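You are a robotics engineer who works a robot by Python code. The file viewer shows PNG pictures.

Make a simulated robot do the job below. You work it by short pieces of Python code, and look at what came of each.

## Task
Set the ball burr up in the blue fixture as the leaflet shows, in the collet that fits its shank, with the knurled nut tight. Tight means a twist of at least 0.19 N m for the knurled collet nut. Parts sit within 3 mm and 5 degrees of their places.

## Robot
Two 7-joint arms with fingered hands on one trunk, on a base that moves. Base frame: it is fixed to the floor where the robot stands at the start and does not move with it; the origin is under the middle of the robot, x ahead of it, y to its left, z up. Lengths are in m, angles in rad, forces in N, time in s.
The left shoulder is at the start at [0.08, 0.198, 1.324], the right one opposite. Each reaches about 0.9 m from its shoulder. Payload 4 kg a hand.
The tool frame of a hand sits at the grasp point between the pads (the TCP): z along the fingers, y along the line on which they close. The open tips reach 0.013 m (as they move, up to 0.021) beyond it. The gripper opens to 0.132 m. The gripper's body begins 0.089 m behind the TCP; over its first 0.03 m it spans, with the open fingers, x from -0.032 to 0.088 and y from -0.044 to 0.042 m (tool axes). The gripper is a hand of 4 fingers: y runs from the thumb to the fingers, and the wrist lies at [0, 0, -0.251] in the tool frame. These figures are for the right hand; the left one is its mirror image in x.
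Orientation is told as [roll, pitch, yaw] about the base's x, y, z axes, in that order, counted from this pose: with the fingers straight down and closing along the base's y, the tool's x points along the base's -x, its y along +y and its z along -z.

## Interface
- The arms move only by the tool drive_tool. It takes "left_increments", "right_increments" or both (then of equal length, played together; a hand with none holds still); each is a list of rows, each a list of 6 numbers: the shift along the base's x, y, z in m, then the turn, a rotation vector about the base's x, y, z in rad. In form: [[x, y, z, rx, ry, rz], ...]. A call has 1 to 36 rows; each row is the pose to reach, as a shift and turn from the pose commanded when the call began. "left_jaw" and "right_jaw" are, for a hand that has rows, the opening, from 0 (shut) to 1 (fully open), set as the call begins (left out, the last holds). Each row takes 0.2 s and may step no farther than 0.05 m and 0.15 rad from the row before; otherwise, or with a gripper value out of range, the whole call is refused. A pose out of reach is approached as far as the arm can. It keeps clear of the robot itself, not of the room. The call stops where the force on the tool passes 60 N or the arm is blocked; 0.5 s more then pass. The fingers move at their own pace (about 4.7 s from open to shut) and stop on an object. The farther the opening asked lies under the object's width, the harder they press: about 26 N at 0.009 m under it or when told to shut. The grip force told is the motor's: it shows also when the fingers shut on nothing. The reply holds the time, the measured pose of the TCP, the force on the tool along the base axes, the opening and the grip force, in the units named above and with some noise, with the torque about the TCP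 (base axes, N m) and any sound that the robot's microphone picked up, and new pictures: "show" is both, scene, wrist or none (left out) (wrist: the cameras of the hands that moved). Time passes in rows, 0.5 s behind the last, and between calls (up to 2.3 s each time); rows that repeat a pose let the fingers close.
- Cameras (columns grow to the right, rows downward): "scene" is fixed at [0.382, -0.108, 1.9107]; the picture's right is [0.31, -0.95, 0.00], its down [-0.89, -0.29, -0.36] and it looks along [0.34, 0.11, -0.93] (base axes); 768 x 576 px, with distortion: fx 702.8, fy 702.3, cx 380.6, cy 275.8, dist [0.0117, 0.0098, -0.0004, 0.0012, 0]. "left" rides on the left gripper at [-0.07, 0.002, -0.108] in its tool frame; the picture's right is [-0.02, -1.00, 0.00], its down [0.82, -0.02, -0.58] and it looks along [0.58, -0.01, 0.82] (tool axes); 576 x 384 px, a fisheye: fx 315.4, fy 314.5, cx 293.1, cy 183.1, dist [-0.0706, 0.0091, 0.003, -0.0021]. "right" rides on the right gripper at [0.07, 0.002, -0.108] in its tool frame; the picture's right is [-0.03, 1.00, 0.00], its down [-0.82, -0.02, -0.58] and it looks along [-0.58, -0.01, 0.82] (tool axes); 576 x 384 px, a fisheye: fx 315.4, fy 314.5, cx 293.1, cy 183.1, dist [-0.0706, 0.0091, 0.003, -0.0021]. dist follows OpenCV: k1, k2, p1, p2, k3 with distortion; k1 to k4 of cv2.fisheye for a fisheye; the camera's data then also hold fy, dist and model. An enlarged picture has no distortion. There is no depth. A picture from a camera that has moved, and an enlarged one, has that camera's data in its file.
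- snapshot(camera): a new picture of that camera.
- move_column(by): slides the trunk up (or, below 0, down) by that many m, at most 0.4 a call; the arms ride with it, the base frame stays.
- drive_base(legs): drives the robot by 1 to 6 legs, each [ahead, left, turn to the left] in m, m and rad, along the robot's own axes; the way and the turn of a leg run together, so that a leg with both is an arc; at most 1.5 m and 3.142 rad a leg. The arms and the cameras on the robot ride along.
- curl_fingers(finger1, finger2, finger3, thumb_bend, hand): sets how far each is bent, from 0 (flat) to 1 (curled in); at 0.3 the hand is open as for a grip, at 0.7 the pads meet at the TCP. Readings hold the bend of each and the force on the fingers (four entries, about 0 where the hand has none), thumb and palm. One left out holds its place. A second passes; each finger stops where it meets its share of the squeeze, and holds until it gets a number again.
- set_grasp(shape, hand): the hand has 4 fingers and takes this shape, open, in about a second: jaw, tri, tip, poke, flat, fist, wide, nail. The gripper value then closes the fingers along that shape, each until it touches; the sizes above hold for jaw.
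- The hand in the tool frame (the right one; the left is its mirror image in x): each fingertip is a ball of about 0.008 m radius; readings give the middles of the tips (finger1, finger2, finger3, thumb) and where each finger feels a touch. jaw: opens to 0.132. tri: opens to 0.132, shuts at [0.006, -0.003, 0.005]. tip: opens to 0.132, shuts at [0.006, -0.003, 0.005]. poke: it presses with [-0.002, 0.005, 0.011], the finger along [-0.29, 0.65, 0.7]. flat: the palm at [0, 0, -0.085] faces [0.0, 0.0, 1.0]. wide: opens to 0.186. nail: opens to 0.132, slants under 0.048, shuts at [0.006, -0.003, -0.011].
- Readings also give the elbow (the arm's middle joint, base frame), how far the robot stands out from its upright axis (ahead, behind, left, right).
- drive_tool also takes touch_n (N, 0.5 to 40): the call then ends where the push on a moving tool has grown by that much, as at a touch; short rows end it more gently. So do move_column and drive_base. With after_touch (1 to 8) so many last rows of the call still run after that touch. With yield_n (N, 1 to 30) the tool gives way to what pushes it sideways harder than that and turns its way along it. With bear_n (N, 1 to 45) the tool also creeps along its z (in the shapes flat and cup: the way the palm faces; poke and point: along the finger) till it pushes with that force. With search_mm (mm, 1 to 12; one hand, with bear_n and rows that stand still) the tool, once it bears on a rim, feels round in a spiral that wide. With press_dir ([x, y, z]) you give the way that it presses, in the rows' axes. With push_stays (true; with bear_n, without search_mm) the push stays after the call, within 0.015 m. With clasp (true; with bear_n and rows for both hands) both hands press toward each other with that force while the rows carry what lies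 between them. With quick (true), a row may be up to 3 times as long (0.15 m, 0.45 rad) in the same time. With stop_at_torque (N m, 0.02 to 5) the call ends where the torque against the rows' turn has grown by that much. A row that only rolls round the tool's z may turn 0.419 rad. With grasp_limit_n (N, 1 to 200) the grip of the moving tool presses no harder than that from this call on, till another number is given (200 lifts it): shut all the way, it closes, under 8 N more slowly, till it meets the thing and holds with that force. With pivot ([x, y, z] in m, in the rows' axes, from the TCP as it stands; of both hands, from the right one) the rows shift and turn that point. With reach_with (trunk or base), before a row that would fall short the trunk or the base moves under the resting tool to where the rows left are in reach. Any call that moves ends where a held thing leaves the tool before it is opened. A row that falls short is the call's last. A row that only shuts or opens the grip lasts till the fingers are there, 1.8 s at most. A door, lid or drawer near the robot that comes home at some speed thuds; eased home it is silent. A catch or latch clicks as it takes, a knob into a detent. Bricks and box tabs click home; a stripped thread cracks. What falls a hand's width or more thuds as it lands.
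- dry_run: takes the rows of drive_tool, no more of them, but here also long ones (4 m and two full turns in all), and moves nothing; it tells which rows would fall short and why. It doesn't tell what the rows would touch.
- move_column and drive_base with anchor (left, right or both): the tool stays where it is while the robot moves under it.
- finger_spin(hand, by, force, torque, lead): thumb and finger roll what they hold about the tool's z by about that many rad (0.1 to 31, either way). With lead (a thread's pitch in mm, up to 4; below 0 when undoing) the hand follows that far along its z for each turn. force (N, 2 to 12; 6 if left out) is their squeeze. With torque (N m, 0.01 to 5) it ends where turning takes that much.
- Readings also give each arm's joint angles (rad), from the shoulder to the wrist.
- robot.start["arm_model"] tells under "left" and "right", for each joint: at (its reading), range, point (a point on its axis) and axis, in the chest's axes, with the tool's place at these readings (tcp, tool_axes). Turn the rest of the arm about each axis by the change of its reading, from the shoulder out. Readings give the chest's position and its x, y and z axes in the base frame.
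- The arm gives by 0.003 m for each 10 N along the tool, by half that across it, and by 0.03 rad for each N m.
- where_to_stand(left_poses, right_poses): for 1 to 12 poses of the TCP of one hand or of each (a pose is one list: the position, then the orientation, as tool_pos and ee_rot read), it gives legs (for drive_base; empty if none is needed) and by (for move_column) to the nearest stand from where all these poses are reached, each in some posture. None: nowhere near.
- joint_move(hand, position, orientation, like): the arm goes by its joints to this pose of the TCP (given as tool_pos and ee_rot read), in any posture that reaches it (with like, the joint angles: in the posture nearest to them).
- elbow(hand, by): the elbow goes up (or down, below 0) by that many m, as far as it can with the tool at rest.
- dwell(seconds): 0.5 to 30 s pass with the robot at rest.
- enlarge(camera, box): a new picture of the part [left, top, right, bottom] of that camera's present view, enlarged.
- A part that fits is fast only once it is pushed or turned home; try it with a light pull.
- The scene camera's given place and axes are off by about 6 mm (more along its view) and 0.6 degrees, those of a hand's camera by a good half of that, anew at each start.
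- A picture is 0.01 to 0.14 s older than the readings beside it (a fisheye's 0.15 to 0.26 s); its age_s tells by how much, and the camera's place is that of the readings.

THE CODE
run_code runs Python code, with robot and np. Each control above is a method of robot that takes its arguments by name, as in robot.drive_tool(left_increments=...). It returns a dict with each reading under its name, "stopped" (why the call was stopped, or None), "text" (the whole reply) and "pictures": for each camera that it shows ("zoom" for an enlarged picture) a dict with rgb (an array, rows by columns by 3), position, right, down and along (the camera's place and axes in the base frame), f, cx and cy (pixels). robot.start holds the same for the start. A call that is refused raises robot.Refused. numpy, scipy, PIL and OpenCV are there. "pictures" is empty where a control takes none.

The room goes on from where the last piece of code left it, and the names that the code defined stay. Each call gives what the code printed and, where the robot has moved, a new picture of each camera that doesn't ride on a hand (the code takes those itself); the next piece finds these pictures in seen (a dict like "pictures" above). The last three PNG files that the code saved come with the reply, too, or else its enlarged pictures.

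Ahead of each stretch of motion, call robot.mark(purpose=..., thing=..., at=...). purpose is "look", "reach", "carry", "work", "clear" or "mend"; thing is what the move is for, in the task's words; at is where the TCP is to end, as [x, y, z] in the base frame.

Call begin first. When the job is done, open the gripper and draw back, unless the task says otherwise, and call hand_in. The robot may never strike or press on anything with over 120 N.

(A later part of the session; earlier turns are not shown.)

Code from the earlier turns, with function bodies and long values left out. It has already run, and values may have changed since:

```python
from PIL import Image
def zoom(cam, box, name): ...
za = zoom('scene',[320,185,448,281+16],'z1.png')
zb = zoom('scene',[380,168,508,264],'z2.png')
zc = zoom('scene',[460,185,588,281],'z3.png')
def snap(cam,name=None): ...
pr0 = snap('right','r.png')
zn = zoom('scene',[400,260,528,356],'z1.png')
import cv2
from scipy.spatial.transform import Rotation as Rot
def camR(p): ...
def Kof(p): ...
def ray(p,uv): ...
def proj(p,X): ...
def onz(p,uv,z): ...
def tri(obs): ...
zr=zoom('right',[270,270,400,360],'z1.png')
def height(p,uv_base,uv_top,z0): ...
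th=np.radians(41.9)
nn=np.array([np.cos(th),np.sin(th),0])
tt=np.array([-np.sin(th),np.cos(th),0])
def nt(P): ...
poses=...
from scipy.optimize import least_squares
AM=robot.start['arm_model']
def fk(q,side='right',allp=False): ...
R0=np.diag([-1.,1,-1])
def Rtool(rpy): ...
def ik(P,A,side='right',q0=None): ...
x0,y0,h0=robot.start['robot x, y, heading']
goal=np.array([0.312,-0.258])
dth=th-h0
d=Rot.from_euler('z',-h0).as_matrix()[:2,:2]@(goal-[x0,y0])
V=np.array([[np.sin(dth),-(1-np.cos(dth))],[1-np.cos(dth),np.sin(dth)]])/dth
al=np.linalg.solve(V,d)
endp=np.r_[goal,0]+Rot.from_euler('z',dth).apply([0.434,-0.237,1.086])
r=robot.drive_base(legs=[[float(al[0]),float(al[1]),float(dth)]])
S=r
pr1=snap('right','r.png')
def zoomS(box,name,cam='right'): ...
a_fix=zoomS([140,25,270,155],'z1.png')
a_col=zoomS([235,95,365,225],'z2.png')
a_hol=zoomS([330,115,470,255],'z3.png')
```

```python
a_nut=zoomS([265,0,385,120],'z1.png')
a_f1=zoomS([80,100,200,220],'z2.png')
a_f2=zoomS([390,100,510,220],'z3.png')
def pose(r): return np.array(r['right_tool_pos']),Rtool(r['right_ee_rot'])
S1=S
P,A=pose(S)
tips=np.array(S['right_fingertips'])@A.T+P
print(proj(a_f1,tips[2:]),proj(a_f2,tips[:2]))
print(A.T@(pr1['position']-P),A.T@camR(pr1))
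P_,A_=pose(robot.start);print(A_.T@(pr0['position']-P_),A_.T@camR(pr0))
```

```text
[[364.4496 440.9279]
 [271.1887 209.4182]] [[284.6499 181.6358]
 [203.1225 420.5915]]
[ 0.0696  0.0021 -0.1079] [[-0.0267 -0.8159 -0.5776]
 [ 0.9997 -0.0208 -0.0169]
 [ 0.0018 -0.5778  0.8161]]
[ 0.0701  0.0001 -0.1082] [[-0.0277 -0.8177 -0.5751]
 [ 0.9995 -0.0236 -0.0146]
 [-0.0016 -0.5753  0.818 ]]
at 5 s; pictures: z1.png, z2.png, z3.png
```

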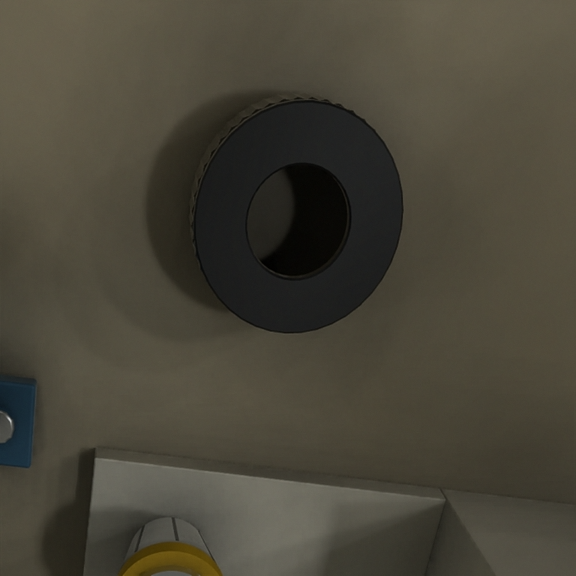

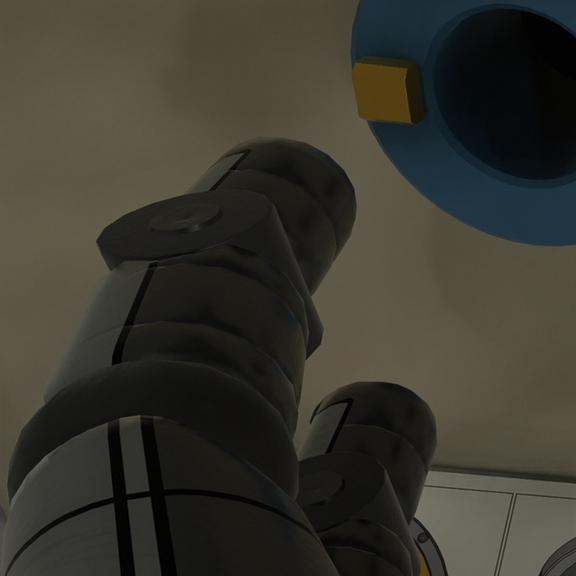

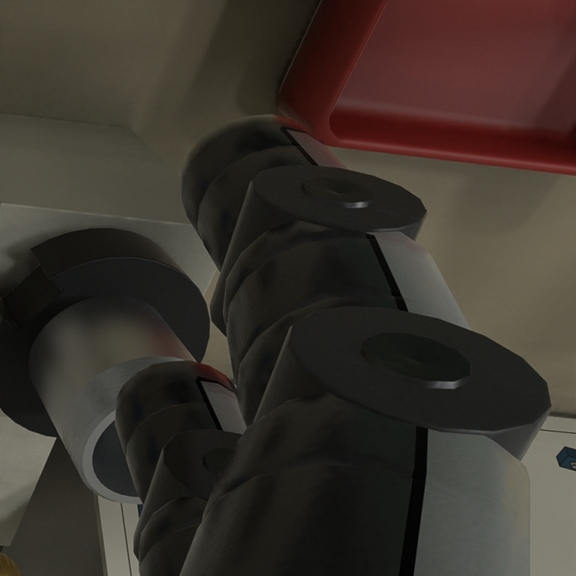

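```python
from scipy.ndimage import map_coordinates, gaussian_filter
def snap_edge(p,pts,nrm,w=4):
    im=gaussian_filter(p['rgb'].astype(float),(0.8,0.8,0)); out=[];st=[]
    s=np.arange(-w,w+.01,0.25)
    for q,n in zip(pts,nrm):
        xy=q+s[:,None]*n
        v=np.stack([map_coordinates(im[...,c],[xy[:,1],xy[:,0]],order=1,mode='nearest') for c in range(3)],1)
        g=np.linalg.norm(np.gradient(gaussian_filter(v,(2,0)),axis=0),axis=1); k=np.argmax(g)
        out.append(xy[k]); st.append(g[k] if 0<k<len(s)-1 else 0)
    return np.array(out),np.array(st)
def sil(p,pts,c):
    pts=np.array(pts,float); n=pts-c; n/=np.linalg.norm(n,axis=1,keepdims=True)
    o,s=snap_edge(p,pts,n,5); return o[s>0]
MT=np.array([0.07,0.0018,-0.108]); 
MR=Rot.from_matrix(np.array([[-0.0272,-0.8168,-0.5763],[0.9996,-0.0222,-0.0157],[0.0,-0.5765,0.8171]])).as_matrix()
def toolfromcam(p):
    A=camR(p)@MR.T; A=Rot.from_matrix(A).as_matrix(); return np.array(p['position'])-A@MT,A
ft=np.array(S1['right_fingertips'])
TIPOBS=[(a_f1,ft[3],sil(a_f1,[(275,137),(295,139),(310,143),(326,152),(340,163),(351,182),(356,200),(355,218)],(280,210))),
(a_f1,ft[2],sil(a_f1,[(360,382),(375,381),(390,382),(405,386),(418,394),(428,405),(435,420),(437,435)],(375,440))),
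(a_f2,ft[0],sil(a_f2,[(270,114),(250,116),(230,123),(210,135),(195,150),(185,168),(181,185),(183,202)],(270,190))),
(a_f2,ft[1],sil(a_f2,[(185,361),(168,362),(150,367),(136,375),(125,385),(118,399),(116,412)],(185,425)))]
PT={'nut':[(zn,(394.5,276)),(zr,(285,287)),(a_nut,(298,221))],
'green':[(zb,(333.5,258)),(a_col,(257,362))],
'yellow':[(zb,(429.5,444)),(a_col,(287,160))],
'purple':[(zb,(240.5,77)),(a_col,(233,529))],
'ball':[(za,(235,73)),(a_hol,(203,486))],
'screw':[(zc,(171,429)),(a_fix,(513,317))],
'plate':[(zn,(422,3)),(zr,(270,364)),(a_nut,(95,459))],
'blk1':[(za,(529,436)),(a_hol,(215,88))],
'blk2':[(za,(428,225)),(a_hol,(142,304))],
'blk0':[(zn,(65,163)),(zr,(508,256)),(a_nut,(441,488))],
'bblk1':[(za,(300,25)),(a_hol,(54,434))],
'bblk2':[(za,(95,104)),(a_hol,(226,449))],
'bhole':[(za,(241,156)),(a_hol,(163,375))],
'foot':[(zn,(513,43)),(zr,(205,337)),(a_fix,(551,271))],
}
CAL=np.zeros(12)
def isscene(p): return p['position'][2]>1.8
def cor(p,cal=None):
    cal=CAL if cal is None else cal
    c=cal[6:12] if isscene(p) else cal[:6]
    R=camR(p); q={k:v for k,v in p.items()}
    q['position']=np.array(p['position'])+R@c[:3]; R2=R@Rot.from_rotvec(c[3:]).as_matrix()
    q['right'],q['down'],q['along']=R2.T
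    return q
def BA(usetips=True,verbose=True):
    global CAL,PX
    names=list(PT)
    X0=np.array([tri([(cor(p),uv) for p,uv in PT[k]])[0] for k in names])
    obs=[(i,p,camR(p).T@ray(p,uv)) for i,k in enumerate(names) for p,uv in PT[k]]
    tobs=[(MR.T@(c-MT),ray(p,e)@camR(p)) for p,c,e in TIPOBS]
    def f(x):
        cal=x[:12]; X=x[13:].reshape(-1,3); res=[cal/np.r_[[.003]*3,[.006]*3,[.006,.006,.01],[.01]*3],[(x[12]-.008)/.0005]]
        Rh=Rot.from_rotvec(cal[3:6]).as_matrix(); Rs=Rot.from_rotvec(cal[9:12]).as_matrix()
        for i,p,d in obs:
            c=camR(p).T@(X[i]-p['position'])
            c=Rs.T@(c-cal[6:9]) if isscene(p) else Rh.T@(c-cal[:3])
            res.append(np.cross(c,d)/0.0004)
        if usetips:
            for c,D in tobs:
                c=Rh.T@(c-cal[:3]); res.append((np.linalg.norm(np.cross(c,D),axis=1)-x[12])/0.0008)
        return np.concatenate(res)
    s=least_squares(f,np.r_[CAL,.008,X0.ravel()],x_scale=0.001,loss='soft_l1',f_scale=2)
    CAL=s.x[:12]; PX=dict(zip(names,s.x[13:].reshape(-1,3)))
    sd=np.sqrt(np.diag(np.linalg.inv(s.jac.T@s.jac)))
    if verbose:
        print('cal',CAL,'r',s.x[12],'\nsd',sd[:13],'rms',np.sqrt(np.mean(s.fun**2)))
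        rr=np.linalg.norm(s.fun[13:13+3*len(obs)].reshape(-1,3),axis=1)*.4
        for j,k in enumerate(names): print(k,PX[k],sd[13+3*j:16+3*j],np.round([rr[m] for m,o in enumerate(obs) if o[0]==j],1))
BA(False);BA(True)
```

```text
cal [ 0.0011 -0.0015 -0.0009  0.0006  0.0026 -0.006   0.0005 -0.0016  0.0006
 -0.0082  0.0068  0.0047] r 0.008 
sd [0.0028 0.0025 0.0027 0.0041 0.0051 0.0048 0.0049 0.0044 0.0055 0.0043
 0.0048 0.0046 0.0005] rms 0.35342993878232004
nut [ 0.7434 -0.1357  0.8767] [0.0027 0.0027 0.004 ] [0.1 0.3 0.3]
green [ 0.8727 -0.0475  0.9016] [0.003  0.0027 0.0044] [0.1 0.1]
yellow [ 0.8288 -0.0863  0.9019] [0.0029 0.0027 0.0043] [0.3 0.3]
purple [ 0.9164 -0.0087  0.9017] [0.0032 0.0027 0.0045] [0.2 0.2]
ball [0.8332 0.0726 0.9447] [0.0025 0.0023 0.0043] [0.1 0.1]
screw [ 0.8406 -0.1484  0.8622] [0.0033 0.003  0.0053] [0.2 0.2]
plate [ 0.8252 -0.123   0.8627] [0.003  0.0028 0.0043] [0.6 0.4 0.3]
blk1 [ 0.7548 -0.0431  0.9319] [0.0024 0.0023 0.004 ] [0.3 0.3]
blk2 [0.8095 0.0047 0.9321] [0.0025 0.0023 0.0041] [0.2 0.2]
blk0 [ 0.7551 -0.0444  0.853 ] [0.0026 0.0023 0.0043] [0.2 0.1 0.1]
bblk1 [0.8822 0.069  0.888 ] [0.0029 0.0025 0.0047] [0.1 0.1]
bblk2 [0.836  0.1216 0.8876] [0.0026 0.0023 0.0049] [0.1 0.1]
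bhole [0.8336 0.0725 0.8869] [0.0027 0.0023 0.0047] [0.2 0.2]
foot [ 0.8244 -0.1492  0.8539] [0.0031 0.003  0.0043] [0.3 0.1 0.2]
cal [ 0.0004  0.0012 -0.0041  0.0007  0.0061 -0.0047  0.0008 -0.0033 -0.0019
 -0.0084  0.0063  0.0051] r 0.008339246423785942 
sd [0.0009 0.0007 0.0009 0.0039 0.0045 0.0023 0.0049 0.0044 0.0042 0.0042
 0.0045 0.0024 0.0004] rms 0.3934627384641971
nut [ 0.7432 -0.1352  0.8813] [0.0008 0.0007 0.0017] [0.1 0.2 0.2]
green [ 0.8722 -0.0472  0.9063] [0.0011 0.0008 0.0024] [0.1 0.1]
yellow [ 0.8285 -0.0859  0.9065] [0.0009 0.0008 0.0024] [0.3 0.3]
purple [ 0.9158 -0.0084  0.9065] [0.0013 0.001  0.0025] [0.2 0.2]
ball [0.8328 0.0726 0.9496] [0.0008 0.0011 0.0022] [0. 0.]
screw [ 0.8401 -0.1479  0.867 ] [0.0014 0.0008 0.0037] [0.2 0.2]
plate [ 0.8248 -0.1225  0.8674] [0.0009 0.0007 0.0022] [0.6 0.4 0.3]
blk1 [ 0.7547 -0.0428  0.9365] [0.0007 0.0008 0.0019] [0.3 0.3]
blk2 [0.8092 0.0049 0.9369] [0.0008 0.0009 0.002 ] [0.3 0.2]
blk0 [ 0.7548 -0.044   0.858 ] [0.0009 0.0006 0.0021] [0.2 0.1 0.1]
bblk1 [0.8815 0.0691 0.8931] [0.0012 0.0012 0.0027] [0.1 0.1]
bblk2 [0.8354 0.1215 0.893 ] [0.001  0.0013 0.0028] [0.1 0.1]
bhole [0.8331 0.0725 0.8921] [0.001  0.0011 0.0026] [0.2 0.2]
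foot [ 0.824  -0.1487  0.8585] [0.0009 0.0008 0.0021] [0.3 0.1 0.3]
at 5 s; pictures: none, as the robot has not moved
```

```python
def circ(c,r,a): return np.c_[c[0]+r*np.cos(a),c[1]+r*np.sin(a),np.full(len(a),c[2])]
def fitpts(obs,z0,fixz=False,fixr=None):
    obs=[(cor(p),np.array(uv,float).reshape(-1,2)) for p,uv in obs]
    D=[(p['position'],ray(p,uv).reshape(-1,3)) for p,uv in obs]
    def pts(z): return np.vstack([o+d*((z-o[2])/d[:,2])[:,None] for o,d in D])
    Q=pts(z0); c=Q.mean(0); r=np.linalg.norm(Q-c,axis=1).mean()
    def f(x):
        Q=pts(x[2]); return np.r_[(np.linalg.norm(Q[:,:2]-x[:2],axis=1)-x[3])*1000,(x[2]-z0)*(1e5 if fixz else 1),0 if fixr is None else (x[3]-fixr)*1e5]
    s=least_squares(f,np.r_[c,r if fixr is None else fixr],x_scale=.001,loss='soft_l1',f_scale=.2)
    return s.x,np.median(np.abs(s.fun))
def refine(views,x,fixz=False,w=3,thr=0.25,fixr=None):
    a=np.linspace(0,2*np.pi,72,endpoint=False)
    for it in range(2):
        obs=[]
        for p in views:
            q=cor(p); u=proj(q,circ(x,x[3],a)); tg=np.roll(u,-1,0)-np.roll(u,1,0); n=np.c_[tg[:,1],-tg[:,0]]; n/=np.linalg.norm(n,axis=1,keepdims=True)
            e,s=snap_edge(p,u,n,w); H,W=p['rgb'].shape[:2]
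            ok=(s>thr)&(e[:,0]>1)&(e[:,1]>1)&(e[:,0]<W-2)&(e[:,1]<H-2)
            if ok.sum()>3: obs.append((p,e[ok]))
        x,m=fitpts(obs,x[2],fixz,fixr)
    return x,round(m,3),[len(o[1]) for o in obs]
def overlay(p,circs,name,pts=(),gain=1.5):
    im=np.clip(p['rgb']*gain,0,255).astype(np.uint8).copy(); q=cor(p)
    for x in circs:
        for u in proj(q,circ(x,x[3],np.linspace(0,2*np.pi,60))): cv2.circle(im,(int(round(u[0]*8)),int(round(u[1]*8))),6,(255,0,0),-1,cv2.LINE_AA,3)
    for X in pts:
        u=proj(q,X); cv2.drawMarker(im,(int(round(u[0])),int(round(u[1]))),(0,255,0),cv2.MARKER_CROSS,9)
    Image.fromarray(im).save(name)
C={}
C['fix_in']=fitpts([(zc,[(400,159),(499,250),(305,243),(470,312),(340,182)]),(a_fix,[(245,273),(169,350),(290,464),(205,425),(340,449),(190,295)])],0.93)[0]
C['fix_out']=fitpts([(zc,[(390,99),(233,230),(568,262),(410,397),(290,350)]),(a_fix,[(230,187),(93,315),(305,524),(395,497),(190,478),(140,215)])],0.93)[0]
C['hol_in']=fitpts([(za,[(313,293),(429,293),(371,238),(371,349)]),(a_hol,[(311,360),(322,330),(322,388),(350,398)])],0.98)[0]
C['hol_base']=fitpts([(za,[(303,360),(371,414),(438,368),(325,396),(415,399)]),(a_hol,[(246,255),(270,207),(330,186),(375,198)])],0.95)[0]
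C['flange']=fitpts([(za,[(263,370),(371,457),(473,392),(479,338),(271,318),(300,430)]),(a_hol,[(340,144),(400,160),(435,215),(200,262),(230,316)])],0.95)[0]
C['green_top']=refine([zb,a_col],np.r_[PX['green'],0.0118])[0]
C['green_bore']=fitpts([(zb,[(310,260),(357,260),(333,238),(333,282)]),(a_col,[(234,361),(280,361),(257,382),(257,342)])],0.905)[0]
C['green_ring']=fitpts([(zb,[(271,268),(392,268),(332,210)]),(a_col,[(197,352),(317,352),(257,406)])],0.90)[0]
C['nut_top']=refine([zn,a_nut,zr],np.r_[PX['nut'],0.0255],w=6)[0]
C['nut_in']=refine([zn,a_nut,zr],np.r_[PX['nut'],0.013],w=4)[0]
for k,v in C.items(): print(k,v)
k1=tri([(cor(zc),(294,283)),(cor(a_fix),(390,401))]);k2=tri([(cor(zc),(519,190)),(cor(a_fix),(125,371))]);print(k1,k2)
dk=k2[0]-k1[0];print('key ang',np.degrees(np.arctan2(dk[1],dk[0])),(k1[0]+k2[0])/2)
sl=onz(cor(za),[(271,318),(263,370),(291,319),(284,371),(479,338),(473,392),(459,336),(454,390)],C['flange'][2]);print(sl)
ds=sl[4:].mean(0)-sl[:4].mean(0);print('slot ang',np.degrees(np.arctan2(ds[1],ds[0])),sl.mean(0),np.linalg.norm(sl[0]-sl[1]),np.linalg.norm(sl[2]-sl[6]))
print('key width',np.linalg.norm(np.subtract(*onz(cor(a_fix),[(421,362),(421,424)],C['fix_out'][2]))))
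dist=lambda p,X: (X-cor(p)['position'])@cor(p)['along']
print('ball dia',73*dist(za,PX['ball'])/za['f'],'shank',40*dist(za,(PX['ball']+PX['bhole'])/2)/za['f'])
overlay(a_fix,[C['fix_in'],C['fix_out']],'z1.png');overlay(a_hol,[C['hol_in'],C['hol_base'],C['flange']],'z2.png');overlay(za,[C['hol_in'],C['hol_base'],C['flange'],C['green_top'],C['green_ring']],'z3.png')
```

```text
fix_in [ 0.8747 -0.1883  0.9391  0.0244]
fix_out [ 0.8724 -0.1883  0.9426  0.0419]
hol_in [0.7577 0.0064 0.9996 0.0164]
hol_base [0.7581 0.0062 0.956  0.0196]
flange [0.7578 0.006  0.9548 0.0312]
green_top [ 0.8724 -0.0471  0.9069  0.0121]
green_bore [ 0.8718 -0.0473  0.9066  0.0063]
green_ring [ 0.8722 -0.0469  0.9031  0.016 ]
nut_top [ 0.7433 -0.1353  0.8816  0.0261]
nut_in [ 0.743  -0.1352  0.8818  0.0127]
(array([ 0.8553, -0.1644,  0.943 ]), [np.float64(0.0006230031912612388), np.float64(0.0006230031912614437)]) (array([ 0.8885, -0.2109,  0.9598]), [np.float64(0.00021922108016472574), np.float64(0.00021922108016471956)])
key ang -54.55246952896214 [ 0.8719 -0.1876  0.9514]
[[ 0.7594  0.037   0.9548]
 [ 0.7434  0.0341  0.9548]
 [ 0.7609  0.0314  0.9548]
 [ 0.7449  0.0283  0.9548]
 [ 0.7718 -0.0218  0.9548]
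 [ 0.7554 -0.0251  0.9548]
 [ 0.7706 -0.0161  0.9548]
 [ 0.7543 -0.0197  0.9548]]
slot ang -78.47036477586423 [0.7576 0.006  0.9548] 0.016250420032097115 0.048530432309980165
key width 0.016068499708985946
ball dia 0.021653592343220153 shank 0.012164099894997546
at 5 s; pictures: z1.png, z2.png, z3.png
```

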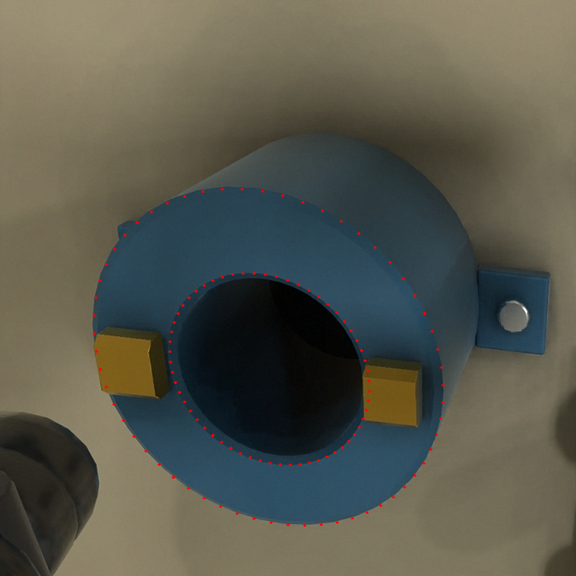

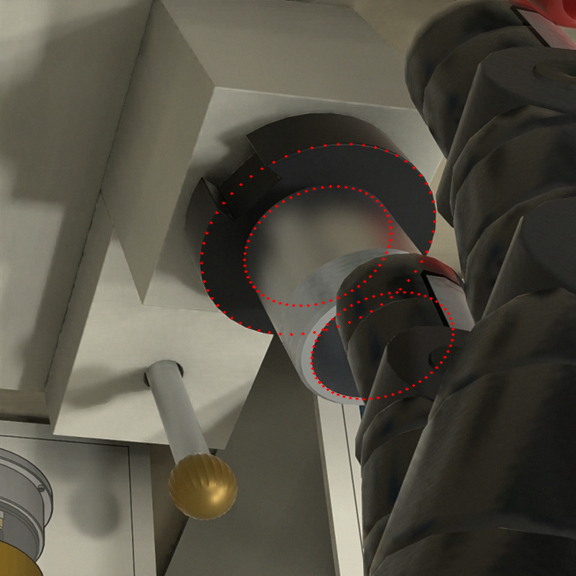

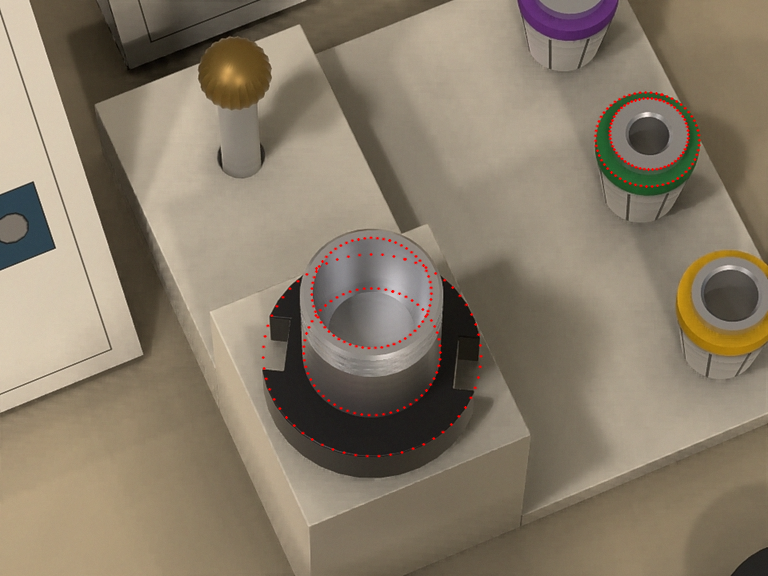

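```python
def cur(n=3):
    L=[toolfromcam(snap('right')) for _ in range(n)]
    return np.mean([l[0] for l in L],0),Rot.from_matrix([l[1] for l in L]).mean().as_matrix()
print([toolfromcam(snap('right'))[0] for _ in range(4)])
def yawof(A): return np.degrees(Rot.from_matrix(A@R0.T).as_euler('xyz'))
def Ry(deg): return Rtool([0,0,np.radians(deg)])
def plan(P0,A0,wps,A1=None,v=0.12,w=0.5,rad=0.025,rot=(0,1),nmin=2,hold=0):
    pts=[np.array(P0)]+[np.array(x,float) for x in wps]; path=[pts[0]]
    for i in range(1,len(pts)-1):
        a,b,c=pts[i-1:i+2]; la,lc=np.linalg.norm(a-b),np.linalg.norm(c-b); r=min(rad,la/2,lc/2)
        a2=b+(a-b)/la*r; c2=b+(c-b)/lc*r
        path+=[(1-s)**2*a2+2*s*(1-s)*b+s*s*c2 for s in np.linspace(0,1,12)]
    path=np.array(path+[pts[-1]]); L=np.r_[0,np.cumsum(np.linalg.norm(np.diff(path,axis=0),axis=1))]
    rv=np.zeros(3) if A1 is None else Rot.from_matrix(A1@A0.T).as_rotvec()
    n=max(nmin,int(np.ceil(L[-1]/v/0.2)),int(np.ceil(np.linalg.norm(rv)/w/0.2)))
    n=min(n,36-hold)
    while True:
        u=np.arange(1,n+1)/n; s=0.7*(3*u**2-2*u**3)+0.3*u
        X=np.stack([np.interp(s*L[-1],L,path[:,k]) for k in range(3)],1)-P0
        fr=np.clip((s-rot[0])/(rot[1]-rot[0]),0,1)
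        rows=np.c_[X,fr[:,None]*rv]; d=np.diff(np.vstack([np.zeros(6),rows]),axis=0)
        if (np.linalg.norm(d[:,:3],axis=1).max()<0.049 and np.linalg.norm(d[:,3:],axis=1).max()<0.148) or n>=36-hold: break
        n+=1
    return np.vstack([rows]+[rows[-1:]]*hold).tolist()
def brief(r):
    print('t',r['time'],'stop:',r['stopped'])
    for k in r:
        if k.startswith('right_') and k not in('right_elbow','right_shape'): print('  ',k[6:],r[k])
    ex=[k for k in r if not k.startswith(('right_','left_')) and k not in('stopped','text','time','pictures','chest axes','stands out','robot x, y, heading','chest position')]
    for k in ex: print('  *',k,r[k])
def go(wps,A1=None,v=0.12,w=0.5,rad=0.025,rot=(0,1),nmin=2,hold=0,**kw):
    global S
    P0,A0=cur(); rows=plan(P0,A0,wps,A1,v,w,rad,rot,nmin,hold)
    S=robot.drive_tool(right_increments=rows,**kw); brief(S)
    P,A=cur(); print('now',P,yawof(A),'rows',len(rows)); return S
HOL=np.array([0.7578,0.0061])
robot.mark(purpose='reach',thing='tool holder',at=[*HOL,0.982])
go([[*HOL,1.035]],Ry(85),nmin=11,right_jaw=0.5)
pr2=snap('right','r.png')
```

```text
[array([ 0.7915, -0.1409,  1.0857]), array([ 0.7915, -0.1409,  1.0857]), array([ 0.7915, -0.1409,  1.0857]), array([ 0.7915, -0.1409,  1.0857])]
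t 7.6 stop: None
   tool_pos [0.7549, 0.0051, 1.0344]
   ee_rot [0.004, -0.001, 1.484]
   force [0.1, -0.2, 0.2]
   ft_torque [-0.01, 0.01, 0.0]
   width 0.0653
   finger_force 0.0
   bend [0.5, 0.5, 0.5, 0.5]
   finger forces [0.0, 0.0, 0.0, 0.0, 0.1, 0.1]
   fingertips [[0.0182, 0.0407, 0.0049], [-0.0179, 0.041, 0.0048], [-0.0174, -0.041, 0.0053], [0.0171, -0.0408, 0.0051]]
   joint angles [-0.218, -0.195, 1.302, 0.824, 2.157, 2.505, 0.059]
  * right joints allow a turn about the tool's z of [3.142, -3.142]
  * trunk travel left (down, up) [-0.83, 0.01]
now [0.7557 0.0062 1.035 ] [ 0.2152 -0.1011 85.1838] rows 11
at 8 s; pictures: scene, r.png
```

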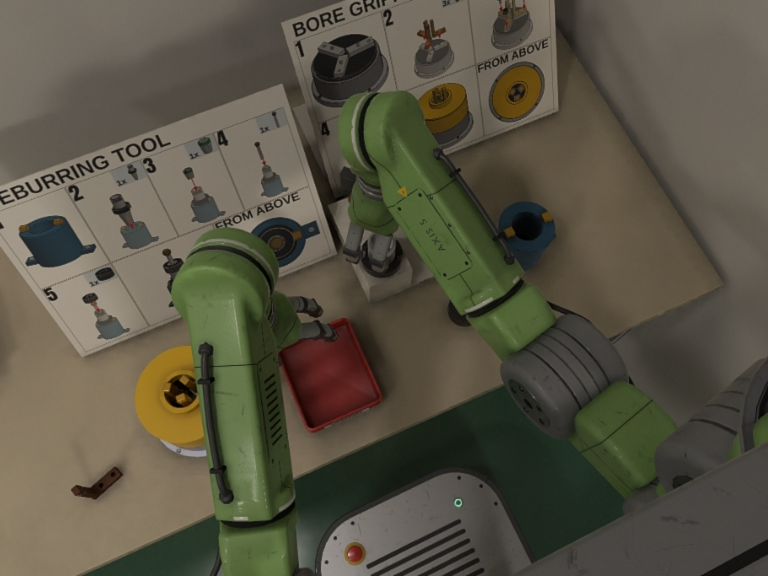

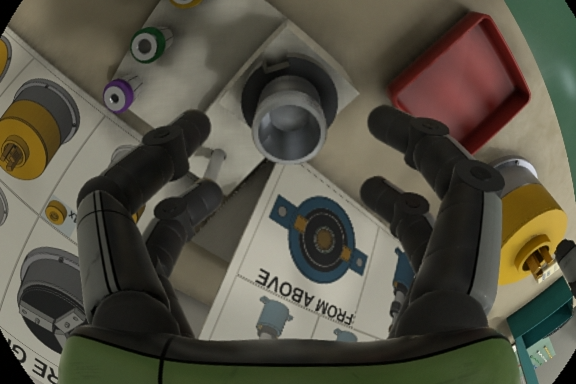

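```python
S2=S
b_hol=zoomS([210,10,370,170],'z1.png')
b_col=zoomS([85,0,215,130],'z2.png')
b_tip=zoomS([160,30,420,290],'z3.png')
for k in ('blk1','blk2','blk0'): print(k,proj(cor(b_hol),PX[k]))
for k in ('green','purple','bblk1'): print(k,proj(cor(b_col),PX[k]))
print(proj(cor(b_tip),PX['bhole']),proj(cor(b_tip),PX['bblk2']))
for k in ('hol_in','flange'): print(k,refine([b_hol],C[k],fixz=True,w=8))
```

```text
blk1 [270.392  90.489]
blk2 [ 58.4623 355.6714]
blk0 [275.1591  48.6619]
green [328.8646 286.9142]
purple [247.1878 443.7712]
bblk1 [455.1557 628.0947]
[153.1789 291.0655] [170.6268 369.0409]
hol_in (array([0.7564, 0.0073, 0.9996, 0.0163]), np.float64(0.018), [72])
flange (array([0.7565, 0.0073, 0.9548, 0.0318]), np.float64(0.064), [63])
at 8 s; pictures: z1.png, z2.png, z3.png
```

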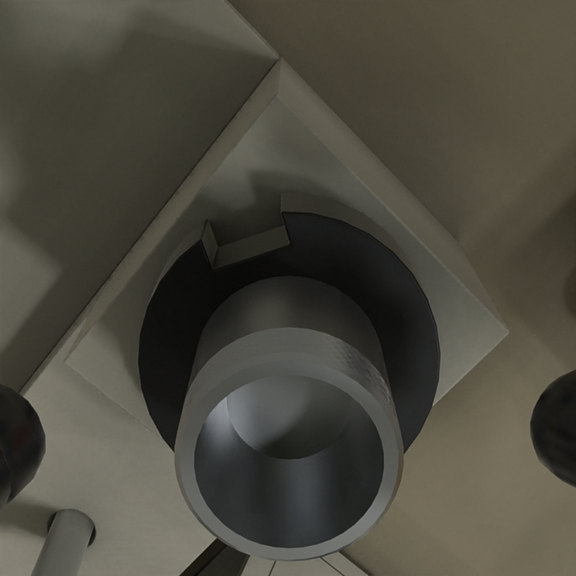

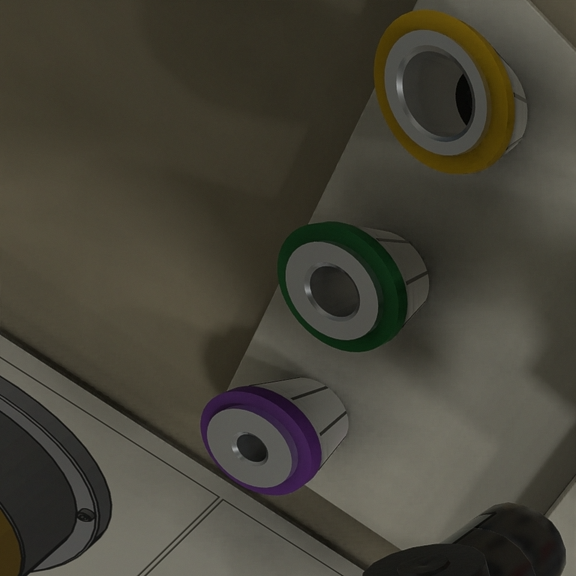

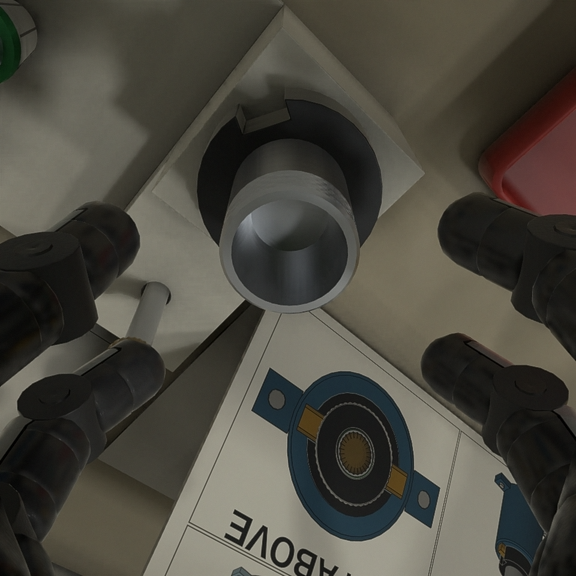

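```python
def cen(p,x,w=8):
    y=refine([p],x,fixz=True,w=w)[0]; return (p,tuple(proj(cor(p),y[:3])))
def tipobs(p,r,which=range(4),dirs=None,w=7):
    out=[]
    P,A=toolfromcam(p); q=cor(p)
    for i in which:
        c=np.array(r['right_fingertips'][i]); X=P+A@c; d=X-q['position']; D=np.linalg.norm(d); d/=D
        e1=np.cross(d,[0,0,1.]); e1/=np.linalg.norm(e1); e2=np.cross(d,e1); a=np.linspace(0,2*np.pi,24,endpoint=False)
        N=np.cos(a)[:,None]*e1+np.sin(a)[:,None]*e2
        fd=A@np.array([0,-np.sign(c[1])*0.5,0.85]); fd-=d*(fd@d); fd/=np.linalg.norm(fd)
        N=N[N@fd>0.2]; u=proj(q,X+N*0.0083); n=u-proj(q,X); n/=np.linalg.norm(n,axis=1,keepdims=True)
        e,s=snap_edge(p,u,n,w); out.append((p,c,e[s>0.3]))
    return [o for o in out if len(o[2])>3]
TIPOBS+=tipobs(b_tip,S2)
PT['blk1'].append((b_hol,(278,97)));PT['blk2'].append((b_hol,(65,361)));PT['blk0'].append((b_hol,(281,56)))
PT['bhole'].append((b_hol,(72,529)))
PT['green'].append((b_col,(331,290)));PT['purple'].append((b_col,(250,448)));PT['yellow'].append((b_col,(435,92)))
PT['hol']=[cen(za,C['hol_in'],3),cen(b_hol,C['hol_in']),(a_hol,tuple(proj(cor(a_hol),C['hol_in'][:3])))]
PT['flange']=[cen(za,C['flange'],3),cen(b_hol,C['flange']),cen(a_hol,C['flange'],3)]
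def vkey(p): return tuple(np.round(p['position'],4))
VE={}
def cor(p,cal=None):
    cal=CAL if cal is None else cal
    c=cal[6:12] if isscene(p) else cal[:6]+VE.get(vkey(p),0)
    R=camR(p); q={k:v for k,v in p.items()}
    q['position']=np.array(p['position'])+R@c[:3]; R2=R@Rot.from_rotvec(c[3:]).as_matrix()
    q['right'],q['down'],q['along']=R2.T
    return q
def BA(usetips=True,verbose=True,sv=(0.0003,0.001)):
    global CAL,PX,VE
    names=list(PT)
    X0=np.array([tri([(cor(p),uv) for p,uv in PT[k]])[0] for k in names])
    vs=sorted({vkey(p) for k in names for p,uv in PT[k] if not isscene(p)}); nv=len(vs); o=13+6*nv
    obs=[(i,p,camR(p).T@ray(p,uv),-1 if isscene(p) else vs.index(vkey(p)),camR(p)) for i,k in enumerate(names) for p,uv in PT[k]]
    tobs=[(MR.T@(c-MT),ray(p,e)@camR(p)) for p,c,e in TIPOBS]
    def f(x):
        cal=x[:12]; X=x[o:].reshape(-1,3); ve=x[13:o].reshape(-1,6)
        res=[cal/np.r_[[.003]*3,[.006]*3,[.006,.006,.01],[.01]*3],[(x[12]-.008)/.0005],(ve/np.repeat(sv,3)).ravel()]
        cs=np.vstack([cal[:6]+ve,cal[6:]]); Rs=Rot.from_rotvec(cs[:,3:]).as_matrix()
        cc=np.array([Rs[j].T@(R.T@(X[i]-p['position'])-cs[j,:3]) for i,p,d,j,R in obs])
        res.append((np.cross(cc,[ob[2] for ob in obs])/0.0003).ravel())
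        if usetips:
            Rh=Rot.from_rotvec(cal[3:6]).as_matrix()
            for c,D in tobs:
                c=Rh.T@(c-cal[:3]); res.append((np.linalg.norm(np.cross(c,D),axis=1)-x[12])/0.0008)
        return np.concatenate(res)
    s=least_squares(f,np.r_[CAL,.008,np.zeros(6*nv),X0.ravel()],x_scale=0.001,loss='soft_l1',f_scale=2)
    CAL=s.x[:12]; PX=dict(zip(names,s.x[o:].reshape(-1,3))); VE=dict(zip(vs,s.x[13:o].reshape(-1,6)))
    sd=np.sqrt(np.diag(np.linalg.inv(s.jac.T@s.jac)))
    if verbose:
        print('cal',CAL,'r',s.x[12],'\nsd',sd[:13],'rms',np.sqrt(np.mean(s.fun**2)));print(s.x[13:o].reshape(-1,6))
        rr=np.linalg.norm(s.fun[o:o+3*len(obs)].reshape(-1,3),axis=1)*.3
        for j,k in enumerate(names): print(k,PX[k],sd[o+3*j:o+3+3*j],np.round([rr[m] for m,ob in enumerate(obs) if ob[0]==j],1))
BA(False);BA(True)
sl=onz(cor(b_hol),[(201,237),(282,210),(213,269),(290,244)],PX['flange'][2]);print(sl,np.linalg.norm(sl[0]-sl[1]),np.linalg.norm(sl[2]-sl[3]))
ds=sl.mean(0)-PX['flange'];print(np.degrees(np.arctan2(ds[1],ds[0])))
```

```text
cal [-0.0003 -0.0034 -0.0021 -0.0003  0.0076 -0.      0.0041 -0.0019  0.0012
 -0.0098  0.0041  0.0093] r 0.008 
sd [0.0013 0.0022 0.0028 0.0024 0.0038 0.0031 0.0038 0.0037 0.0045 0.0034
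 0.0036 0.0035 0.0005] rms 0.45661596945823474
[[-0.     -0.      0.      0.0001  0.     -0.0001]
 [ 0.0001  0.     -0.0001 -0.0003  0.0003  0.    ]
 [-0.0001 -0.      0.0001  0.0003 -0.0002  0.0001]]
nut [ 0.7413 -0.1364  0.8776] [0.0013 0.0014 0.0035] [0.1 0.3 0.2]
green [ 0.8703 -0.0492  0.9033] [0.0017 0.0016 0.0037] [0.2 0.3 0.3]
yellow [ 0.8265 -0.0877  0.9035] [0.0015 0.0015 0.0036] [0.3 0.3 0.2]
purple [ 0.9141 -0.0104  0.9032] [0.0018 0.0018 0.0037] [0.2 0.3 0.1]
ball [0.8316 0.0707 0.9465] [0.0014 0.0016 0.0036] [0. 0.]
screw [ 0.8379 -0.1494  0.8635] [0.0017 0.0016 0.0042] [0.2 0.2]
plate [ 0.8228 -0.1239  0.8639] [0.0015 0.0016 0.0036] [0.6 0.3 0.3]
blk1 [ 0.7531 -0.0442  0.9331] [0.0012 0.0013 0.0036] [0.4 0.3 0.2]
blk2 [0.8077 0.0032 0.9336] [0.0013 0.0015 0.0036] [0.2 0.3 0.1]
blk0 [ 0.753  -0.0451  0.8547] [0.0012 0.0012 0.0036] [0.4 0.  0.1 0.4]
bblk1 [0.88   0.0672 0.89  ] [0.0017 0.0017 0.0038] [0.1 0.1]
bblk2 [0.8341 0.1197 0.8901] [0.0015 0.0017 0.0038] [0.2 0.1]
bhole [0.8316 0.0708 0.8891] [0.0015 0.0016 0.0038] [0.1 0.3 0.2]
foot [ 0.8218 -0.15    0.8549] [0.0015 0.0016 0.0036] [0.3 0.1 0.2]
hol [0.7564 0.0046 0.9962] [0.0011 0.0014 0.0035] [0.1 0.2 0.1]
flange [0.7565 0.0045 0.9516] [0.0011 0.0014 0.0036] [0.1 0.1 0. ]
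cal [-0.0003  0.0014 -0.0036  0.0013  0.0122 -0.0041  0.0029 -0.0052 -0.0013
 -0.0109  0.003   0.0038] r 0.008305400555720223 
sd [0.0005 0.0004 0.0006 0.0022 0.0026 0.0019 0.0037 0.0032 0.0031 0.0031
 0.0035 0.0021 0.0002] rms 0.5489382368802375
[[-0.     -0.      0.      0.0001  0.     -0.0001]
 [ 0.0003  0.     -0.0001 -0.0004  0.001  -0.    ]
 [-0.0003 -0.0001  0.      0.0005 -0.0006  0.    ]]
nut [ 0.7421 -0.134   0.8816] [0.0006 0.0005 0.0011] [0.1 0.2 0.3]
green [ 0.8706 -0.046   0.907 ] [0.0008 0.0006 0.0014] [0.2 0.3 0.3]
yellow [ 0.827  -0.0847  0.9073] [0.0007 0.0006 0.0013] [0.3 0.3 0.2]
purple [ 0.914 -0.007  0.907] [0.001  0.0007 0.0015] [0.2 0.3 0.1]
ball [0.8311 0.0736 0.9504] [0.0007 0.0009 0.0013] [0. 0.]
screw [ 0.8386 -0.1463  0.8674] [0.001  0.0006 0.0024] [0.2 0.2]
plate [ 0.8234 -0.121   0.8677] [0.0008 0.0006 0.0013] [0.5 0.3 0.3]
blk1 [ 0.7534 -0.0416  0.9369] [0.0005 0.0005 0.0012] [0.3 0.4 0.2]
blk2 [0.8077 0.0061 0.9374] [0.0006 0.0006 0.0013] [0.2 0.3 0.2]
blk0 [ 0.7531 -0.0427  0.8589] [0.0006 0.0005 0.0012] [0.3 0.1 0.1 0.5]
bblk1 [0.8794 0.0702 0.894 ] [0.001  0.0009 0.0016] [0.1 0.1]
bblk2 [0.8332 0.1224 0.8942] [0.0009 0.001  0.0016] [0.2 0.2]
bhole [0.831  0.0736 0.8931] [0.0008 0.0009 0.0015] [0.  0.3 0.2]
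foot [ 0.8226 -0.147   0.8588] [0.0008 0.0006 0.0013] [0.3 0.1 0.2]
hol [0.7565 0.0073 1.    ] [0.0004 0.0007 0.0011] [0.1 0.2 0.1]
flange [0.7565 0.0071 0.9555] [0.0005 0.0006 0.0012] [0.1 0.1 0.1]
[[ 0.7704 -0.0214  0.9555]
 [ 0.7543 -0.0246  0.9555]
 [ 0.769  -0.0152  0.9555]
 [ 0.7534 -0.0183  0.9555]] 0.01643774214573457 0.015893270112801942
-78.90671367148374
at 8 s; pictures: none, as the robot has not moved
```

```python
def cur(n=1):
    return toolfromcam(snap('right'))
HOL=np.array([0.7565,0.0072])
go([[*HOL,0.982]],Ry(85),v=0.06,right_jaw=0.32)
S=robot.drive_tool(right_increments=[[0]*6]*3,right_jaw=0.0); brief(S)
print(cur()[0],yawof(cur()[1]))
pr3=snap('right','r.png'); S3=S
c_hol=zoomS([190,40,400,250],'z1.png')
```

```text
t 9.6 stop: None
   tool_pos [0.7567, 0.0076, 0.9838]
   ee_rot [-0.003, -0.002, 1.483]
   force [0.3, -1.1, -0.2]
   ft_torque [0.02, 0.0, -0.02]
   width 0.0408
   finger_force 0.0
   bend [0.57, 0.57, 0.57, 0.58]
   finger forces [0.1, 0.0, 0.0, 0.0, 0.1, 0.0]
   fingertips [[0.018, 0.0288, 0.0059], [-0.0183, 0.028, 0.0062], [-0.0179, -0.0293, 0.0059], [0.0179, -0.029, 0.0055]]
   joint angles [-0.222, -0.166, 1.112, 0.902, 2.276, 2.334, 0.187]
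  * right joints allow a turn about the tool's z of [3.142, -3.316]
  * trunk travel left (down, up) [-0.83, 0.01]
now [0.7563 0.0058 0.9819] [-0.1295 -0.0873 85.0931] rows 5
t 11.5 stop: None
   tool_pos [0.7562, 0.0078, 0.9833]
   ee_rot [-0.003, -0.005, 1.485]
   force [-1.2, 2.1, 0.9]
   mean force [-0.37, 0.89, -0.03]
   ft_torque [0.2, 0.0, 0.01]
   width 0.0176
   finger_force 26.2
   bend [0.65, 0.68, 0.67, 0.65]
   finger forces [26.6, 22.4, 28.2, 0.0, 27.2, 0.0]
   fingertips [[0.0175, 0.0169, 0.0053], [-0.018, 0.0134, 0.0042], [-0.0174, -0.0131, 0.0038], [0.0206, -0.0154, 0.0035]]
   touch [[0.0165, 0.0134, 0.0051], [-0.0135, 0.0106, 0.0104], [-0.0137, -0.0113, 0.0089], [0.0174, -0.0125, 0.0033]]
   joint angles [-0.222, -0.173, 1.112, 0.911, 2.281, 2.33, 0.19]
  * right joints allow a turn about the tool's z of [3.142, -3.316]
  * trunk travel left (down, up) [-0.83, 0.01]
[0.756  0.007  0.9813] [-0.08   -0.4786 85.0073]
at 12 s; pictures: scene, r.png, z1.png
```

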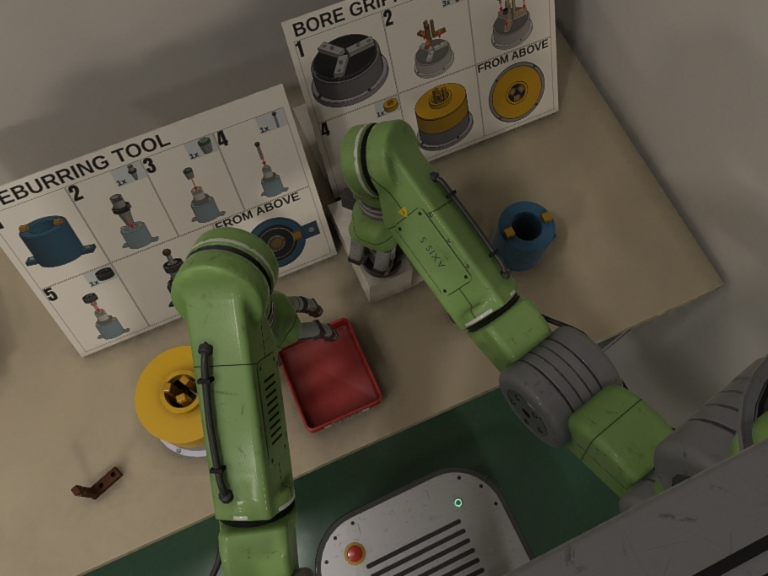

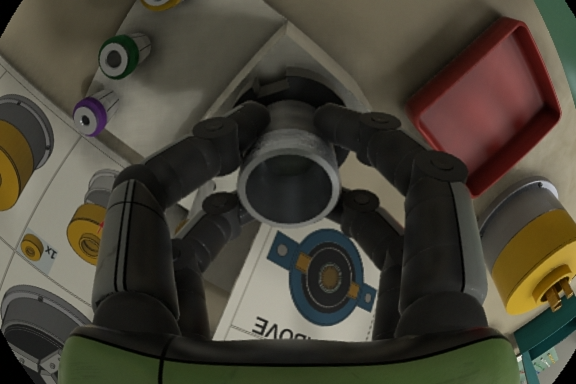

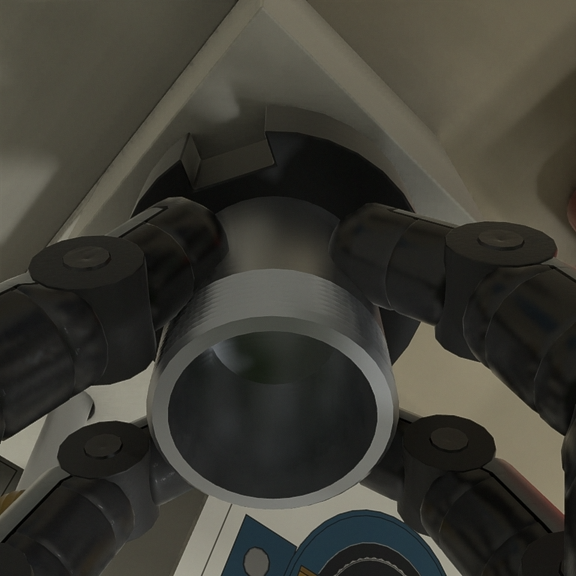

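```python
x1=fitpts([(c_hol,[(168,414),(377,414),(272,331),(272,498)])],1.0,fixr=0.0163)[0]
x1=refine([c_hol],x1,fixr=0.0163);print(x1)
x2=fitpts([(c_hol,[(136,213),(155,183),(181,161),(266,131),(320,137),(370,163),(412,212)])],0.9555,fixz=True,fixr=0.0318);print(x2)
sl=onz(cor(c_hol),[(181,161),(266,131),(194,191),(275,164)],0.9555);print(sl)
ds=sl.mean(0)-x2[0][:3];print(np.degrees(np.arctan2(ds[1],ds[0])))
print(proj(cor(c_hol),PX['blk1']))
for z in (0.938,0.942,0.946):
    print(z,refine([zc],np.r_[onz(cor(zc),(401,247),z),0.0244],fixz=True),refine([a_fix],np.r_[onz(cor(zc),(401,247),z),0.0244],fixz=True,w=5))
kk=onz(cor(zc),[(294,283),(519,190)],0.95);dk=kk[1]-kk[0];print(np.degrees(np.arctan2(dk[1],dk[0])))
kk=onz(cor(a_fix),[(417,427),(102,392)],0.95);dk=kk[1]-kk[0];print(np.degrees(np.arctan2(dk[1],dk[0])))
dk=PX['purple']-PX['yellow'];print(np.degrees(np.arctan2(dk[1],dk[0]))-90)
print('fixture base',fitpts([(zc,[(187,365),(228,460),(280,500),(360,517),(430,500),(470,470)]),(a_fix,[(330,134),(400,155),(450,205),(476,265)])],0.8588,fixz=True))
P0,A0=cur()
rows=plan(P0,A0,[[*HOL,1.092],[0.871,-0.187,1.092]],Ry(115.5))
print(robot.dry_run(right_increments=rows)['text'])
```

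```text
(array([0.7564, 0.006 , 0.9992, 0.0163]), np.float64(0.014), [72])
(array([0.756 , 0.0062, 0.9555, 0.0318]), np.float64(0.1440826828307193))
[[ 0.7702 -0.0222  0.9555]
 [ 0.7541 -0.0259  0.9555]
 [ 0.7688 -0.0164  0.9555]
 [ 0.7532 -0.0198  0.9555]]
-78.46218658547343
[261.3394  15.653 ]
0.938 (array([ 0.8744, -0.1868,  0.938 ,  0.0245]), np.float64(0.042), [61]) (array([ 0.875 , -0.187 ,  0.938 ,  0.0241]), np.float64(0.214), [72])
0.942 (array([ 0.8724, -0.1865,  0.942 ,  0.0244]), np.float64(0.05), [62]) (array([ 0.8729, -0.1872,  0.942 ,  0.0237]), np.float64(0.198), [72])
0.946 (array([ 0.8704, -0.1862,  0.946 ,  0.0243]), np.float64(0.054), [61]) (array([ 0.8709, -0.1872,  0.946 ,  0.0234]), np.float64(0.175), [72])
-48.38532655870449
-48.2531834846543
-48.22324626563988
fixture base (array([ 0.874 , -0.1874,  0.8588,  0.043 ]), np.float64(0.09682111473096472))
every row is in reach
right fingertips at the last pose, as now bent (base frame): [[0.863, -0.211, 1.09], [0.852, -0.177, 1.09], [0.875, -0.166, 1.09], [0.894, -0.2, 1.091]]
at 12 s; pictures: scene
```

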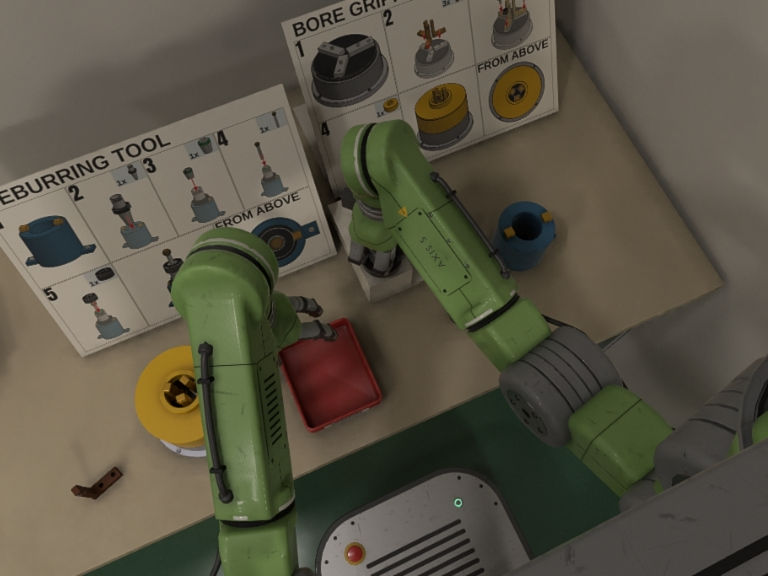

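```python
FIX=np.array([0.8738,-0.187])
robot.mark(purpose='carry',thing='tool holder',at=[*FIX,0.984])
go([[0.756,0.0068,1.092],[*FIX,1.092]],Ry(115.3),v=0.09,rad=0.025,rot=(0.28,1))
pr4=snap('right','r.png'); S4=S
d_hol=zoomS([190,40,400,250],'z1.png')
d_fix=zoomS([215,0,365,150],'z2.png')
d_s=zoomS([460,160,588,288],'z3.png','scene')
```

```text
t 16.5 stop: None
   tool_pos [0.8735, -0.1872, 1.0939]
   ee_rot [-0.003, 0.009, 2.006]
   force [-0.4, 0.4, -10.4]
   ft_torque [0.04, 0.03, 0.01]
   width 0.017
   finger_force 25.6
   bend [0.65, 0.68, 0.68, 0.65]
   finger forces [30.1, 27.1, 40.0, 0.0, 44.6, 0.0]
   fingertips [[0.0175, 0.0169, 0.0053], [-0.0175, 0.0121, 0.0041], [-0.0174, -0.0131, 0.0038], [0.0199, -0.0152, 0.0043]]
   touch [[0.0157, 0.014, 0.0063], [-0.0144, 0.0102, 0.0077], [-0.0147, -0.0112, 0.0092], [0.0169, -0.0132, 0.0033]]
   joint angles [0.318, -0.389, 1.623, 0.796, 1.96, 2.724, -1.187]
  * right joints allow a turn about the tool's z of [4.189, -1.745]
  * trunk travel left (down, up) [-0.83, 0.01]
now [ 0.8736 -0.1893  1.0934] [ -0.2398   0.5165 115.0571] rows 19
at 17 s; pictures: scene, z1.png, z2.png, z3.png
```

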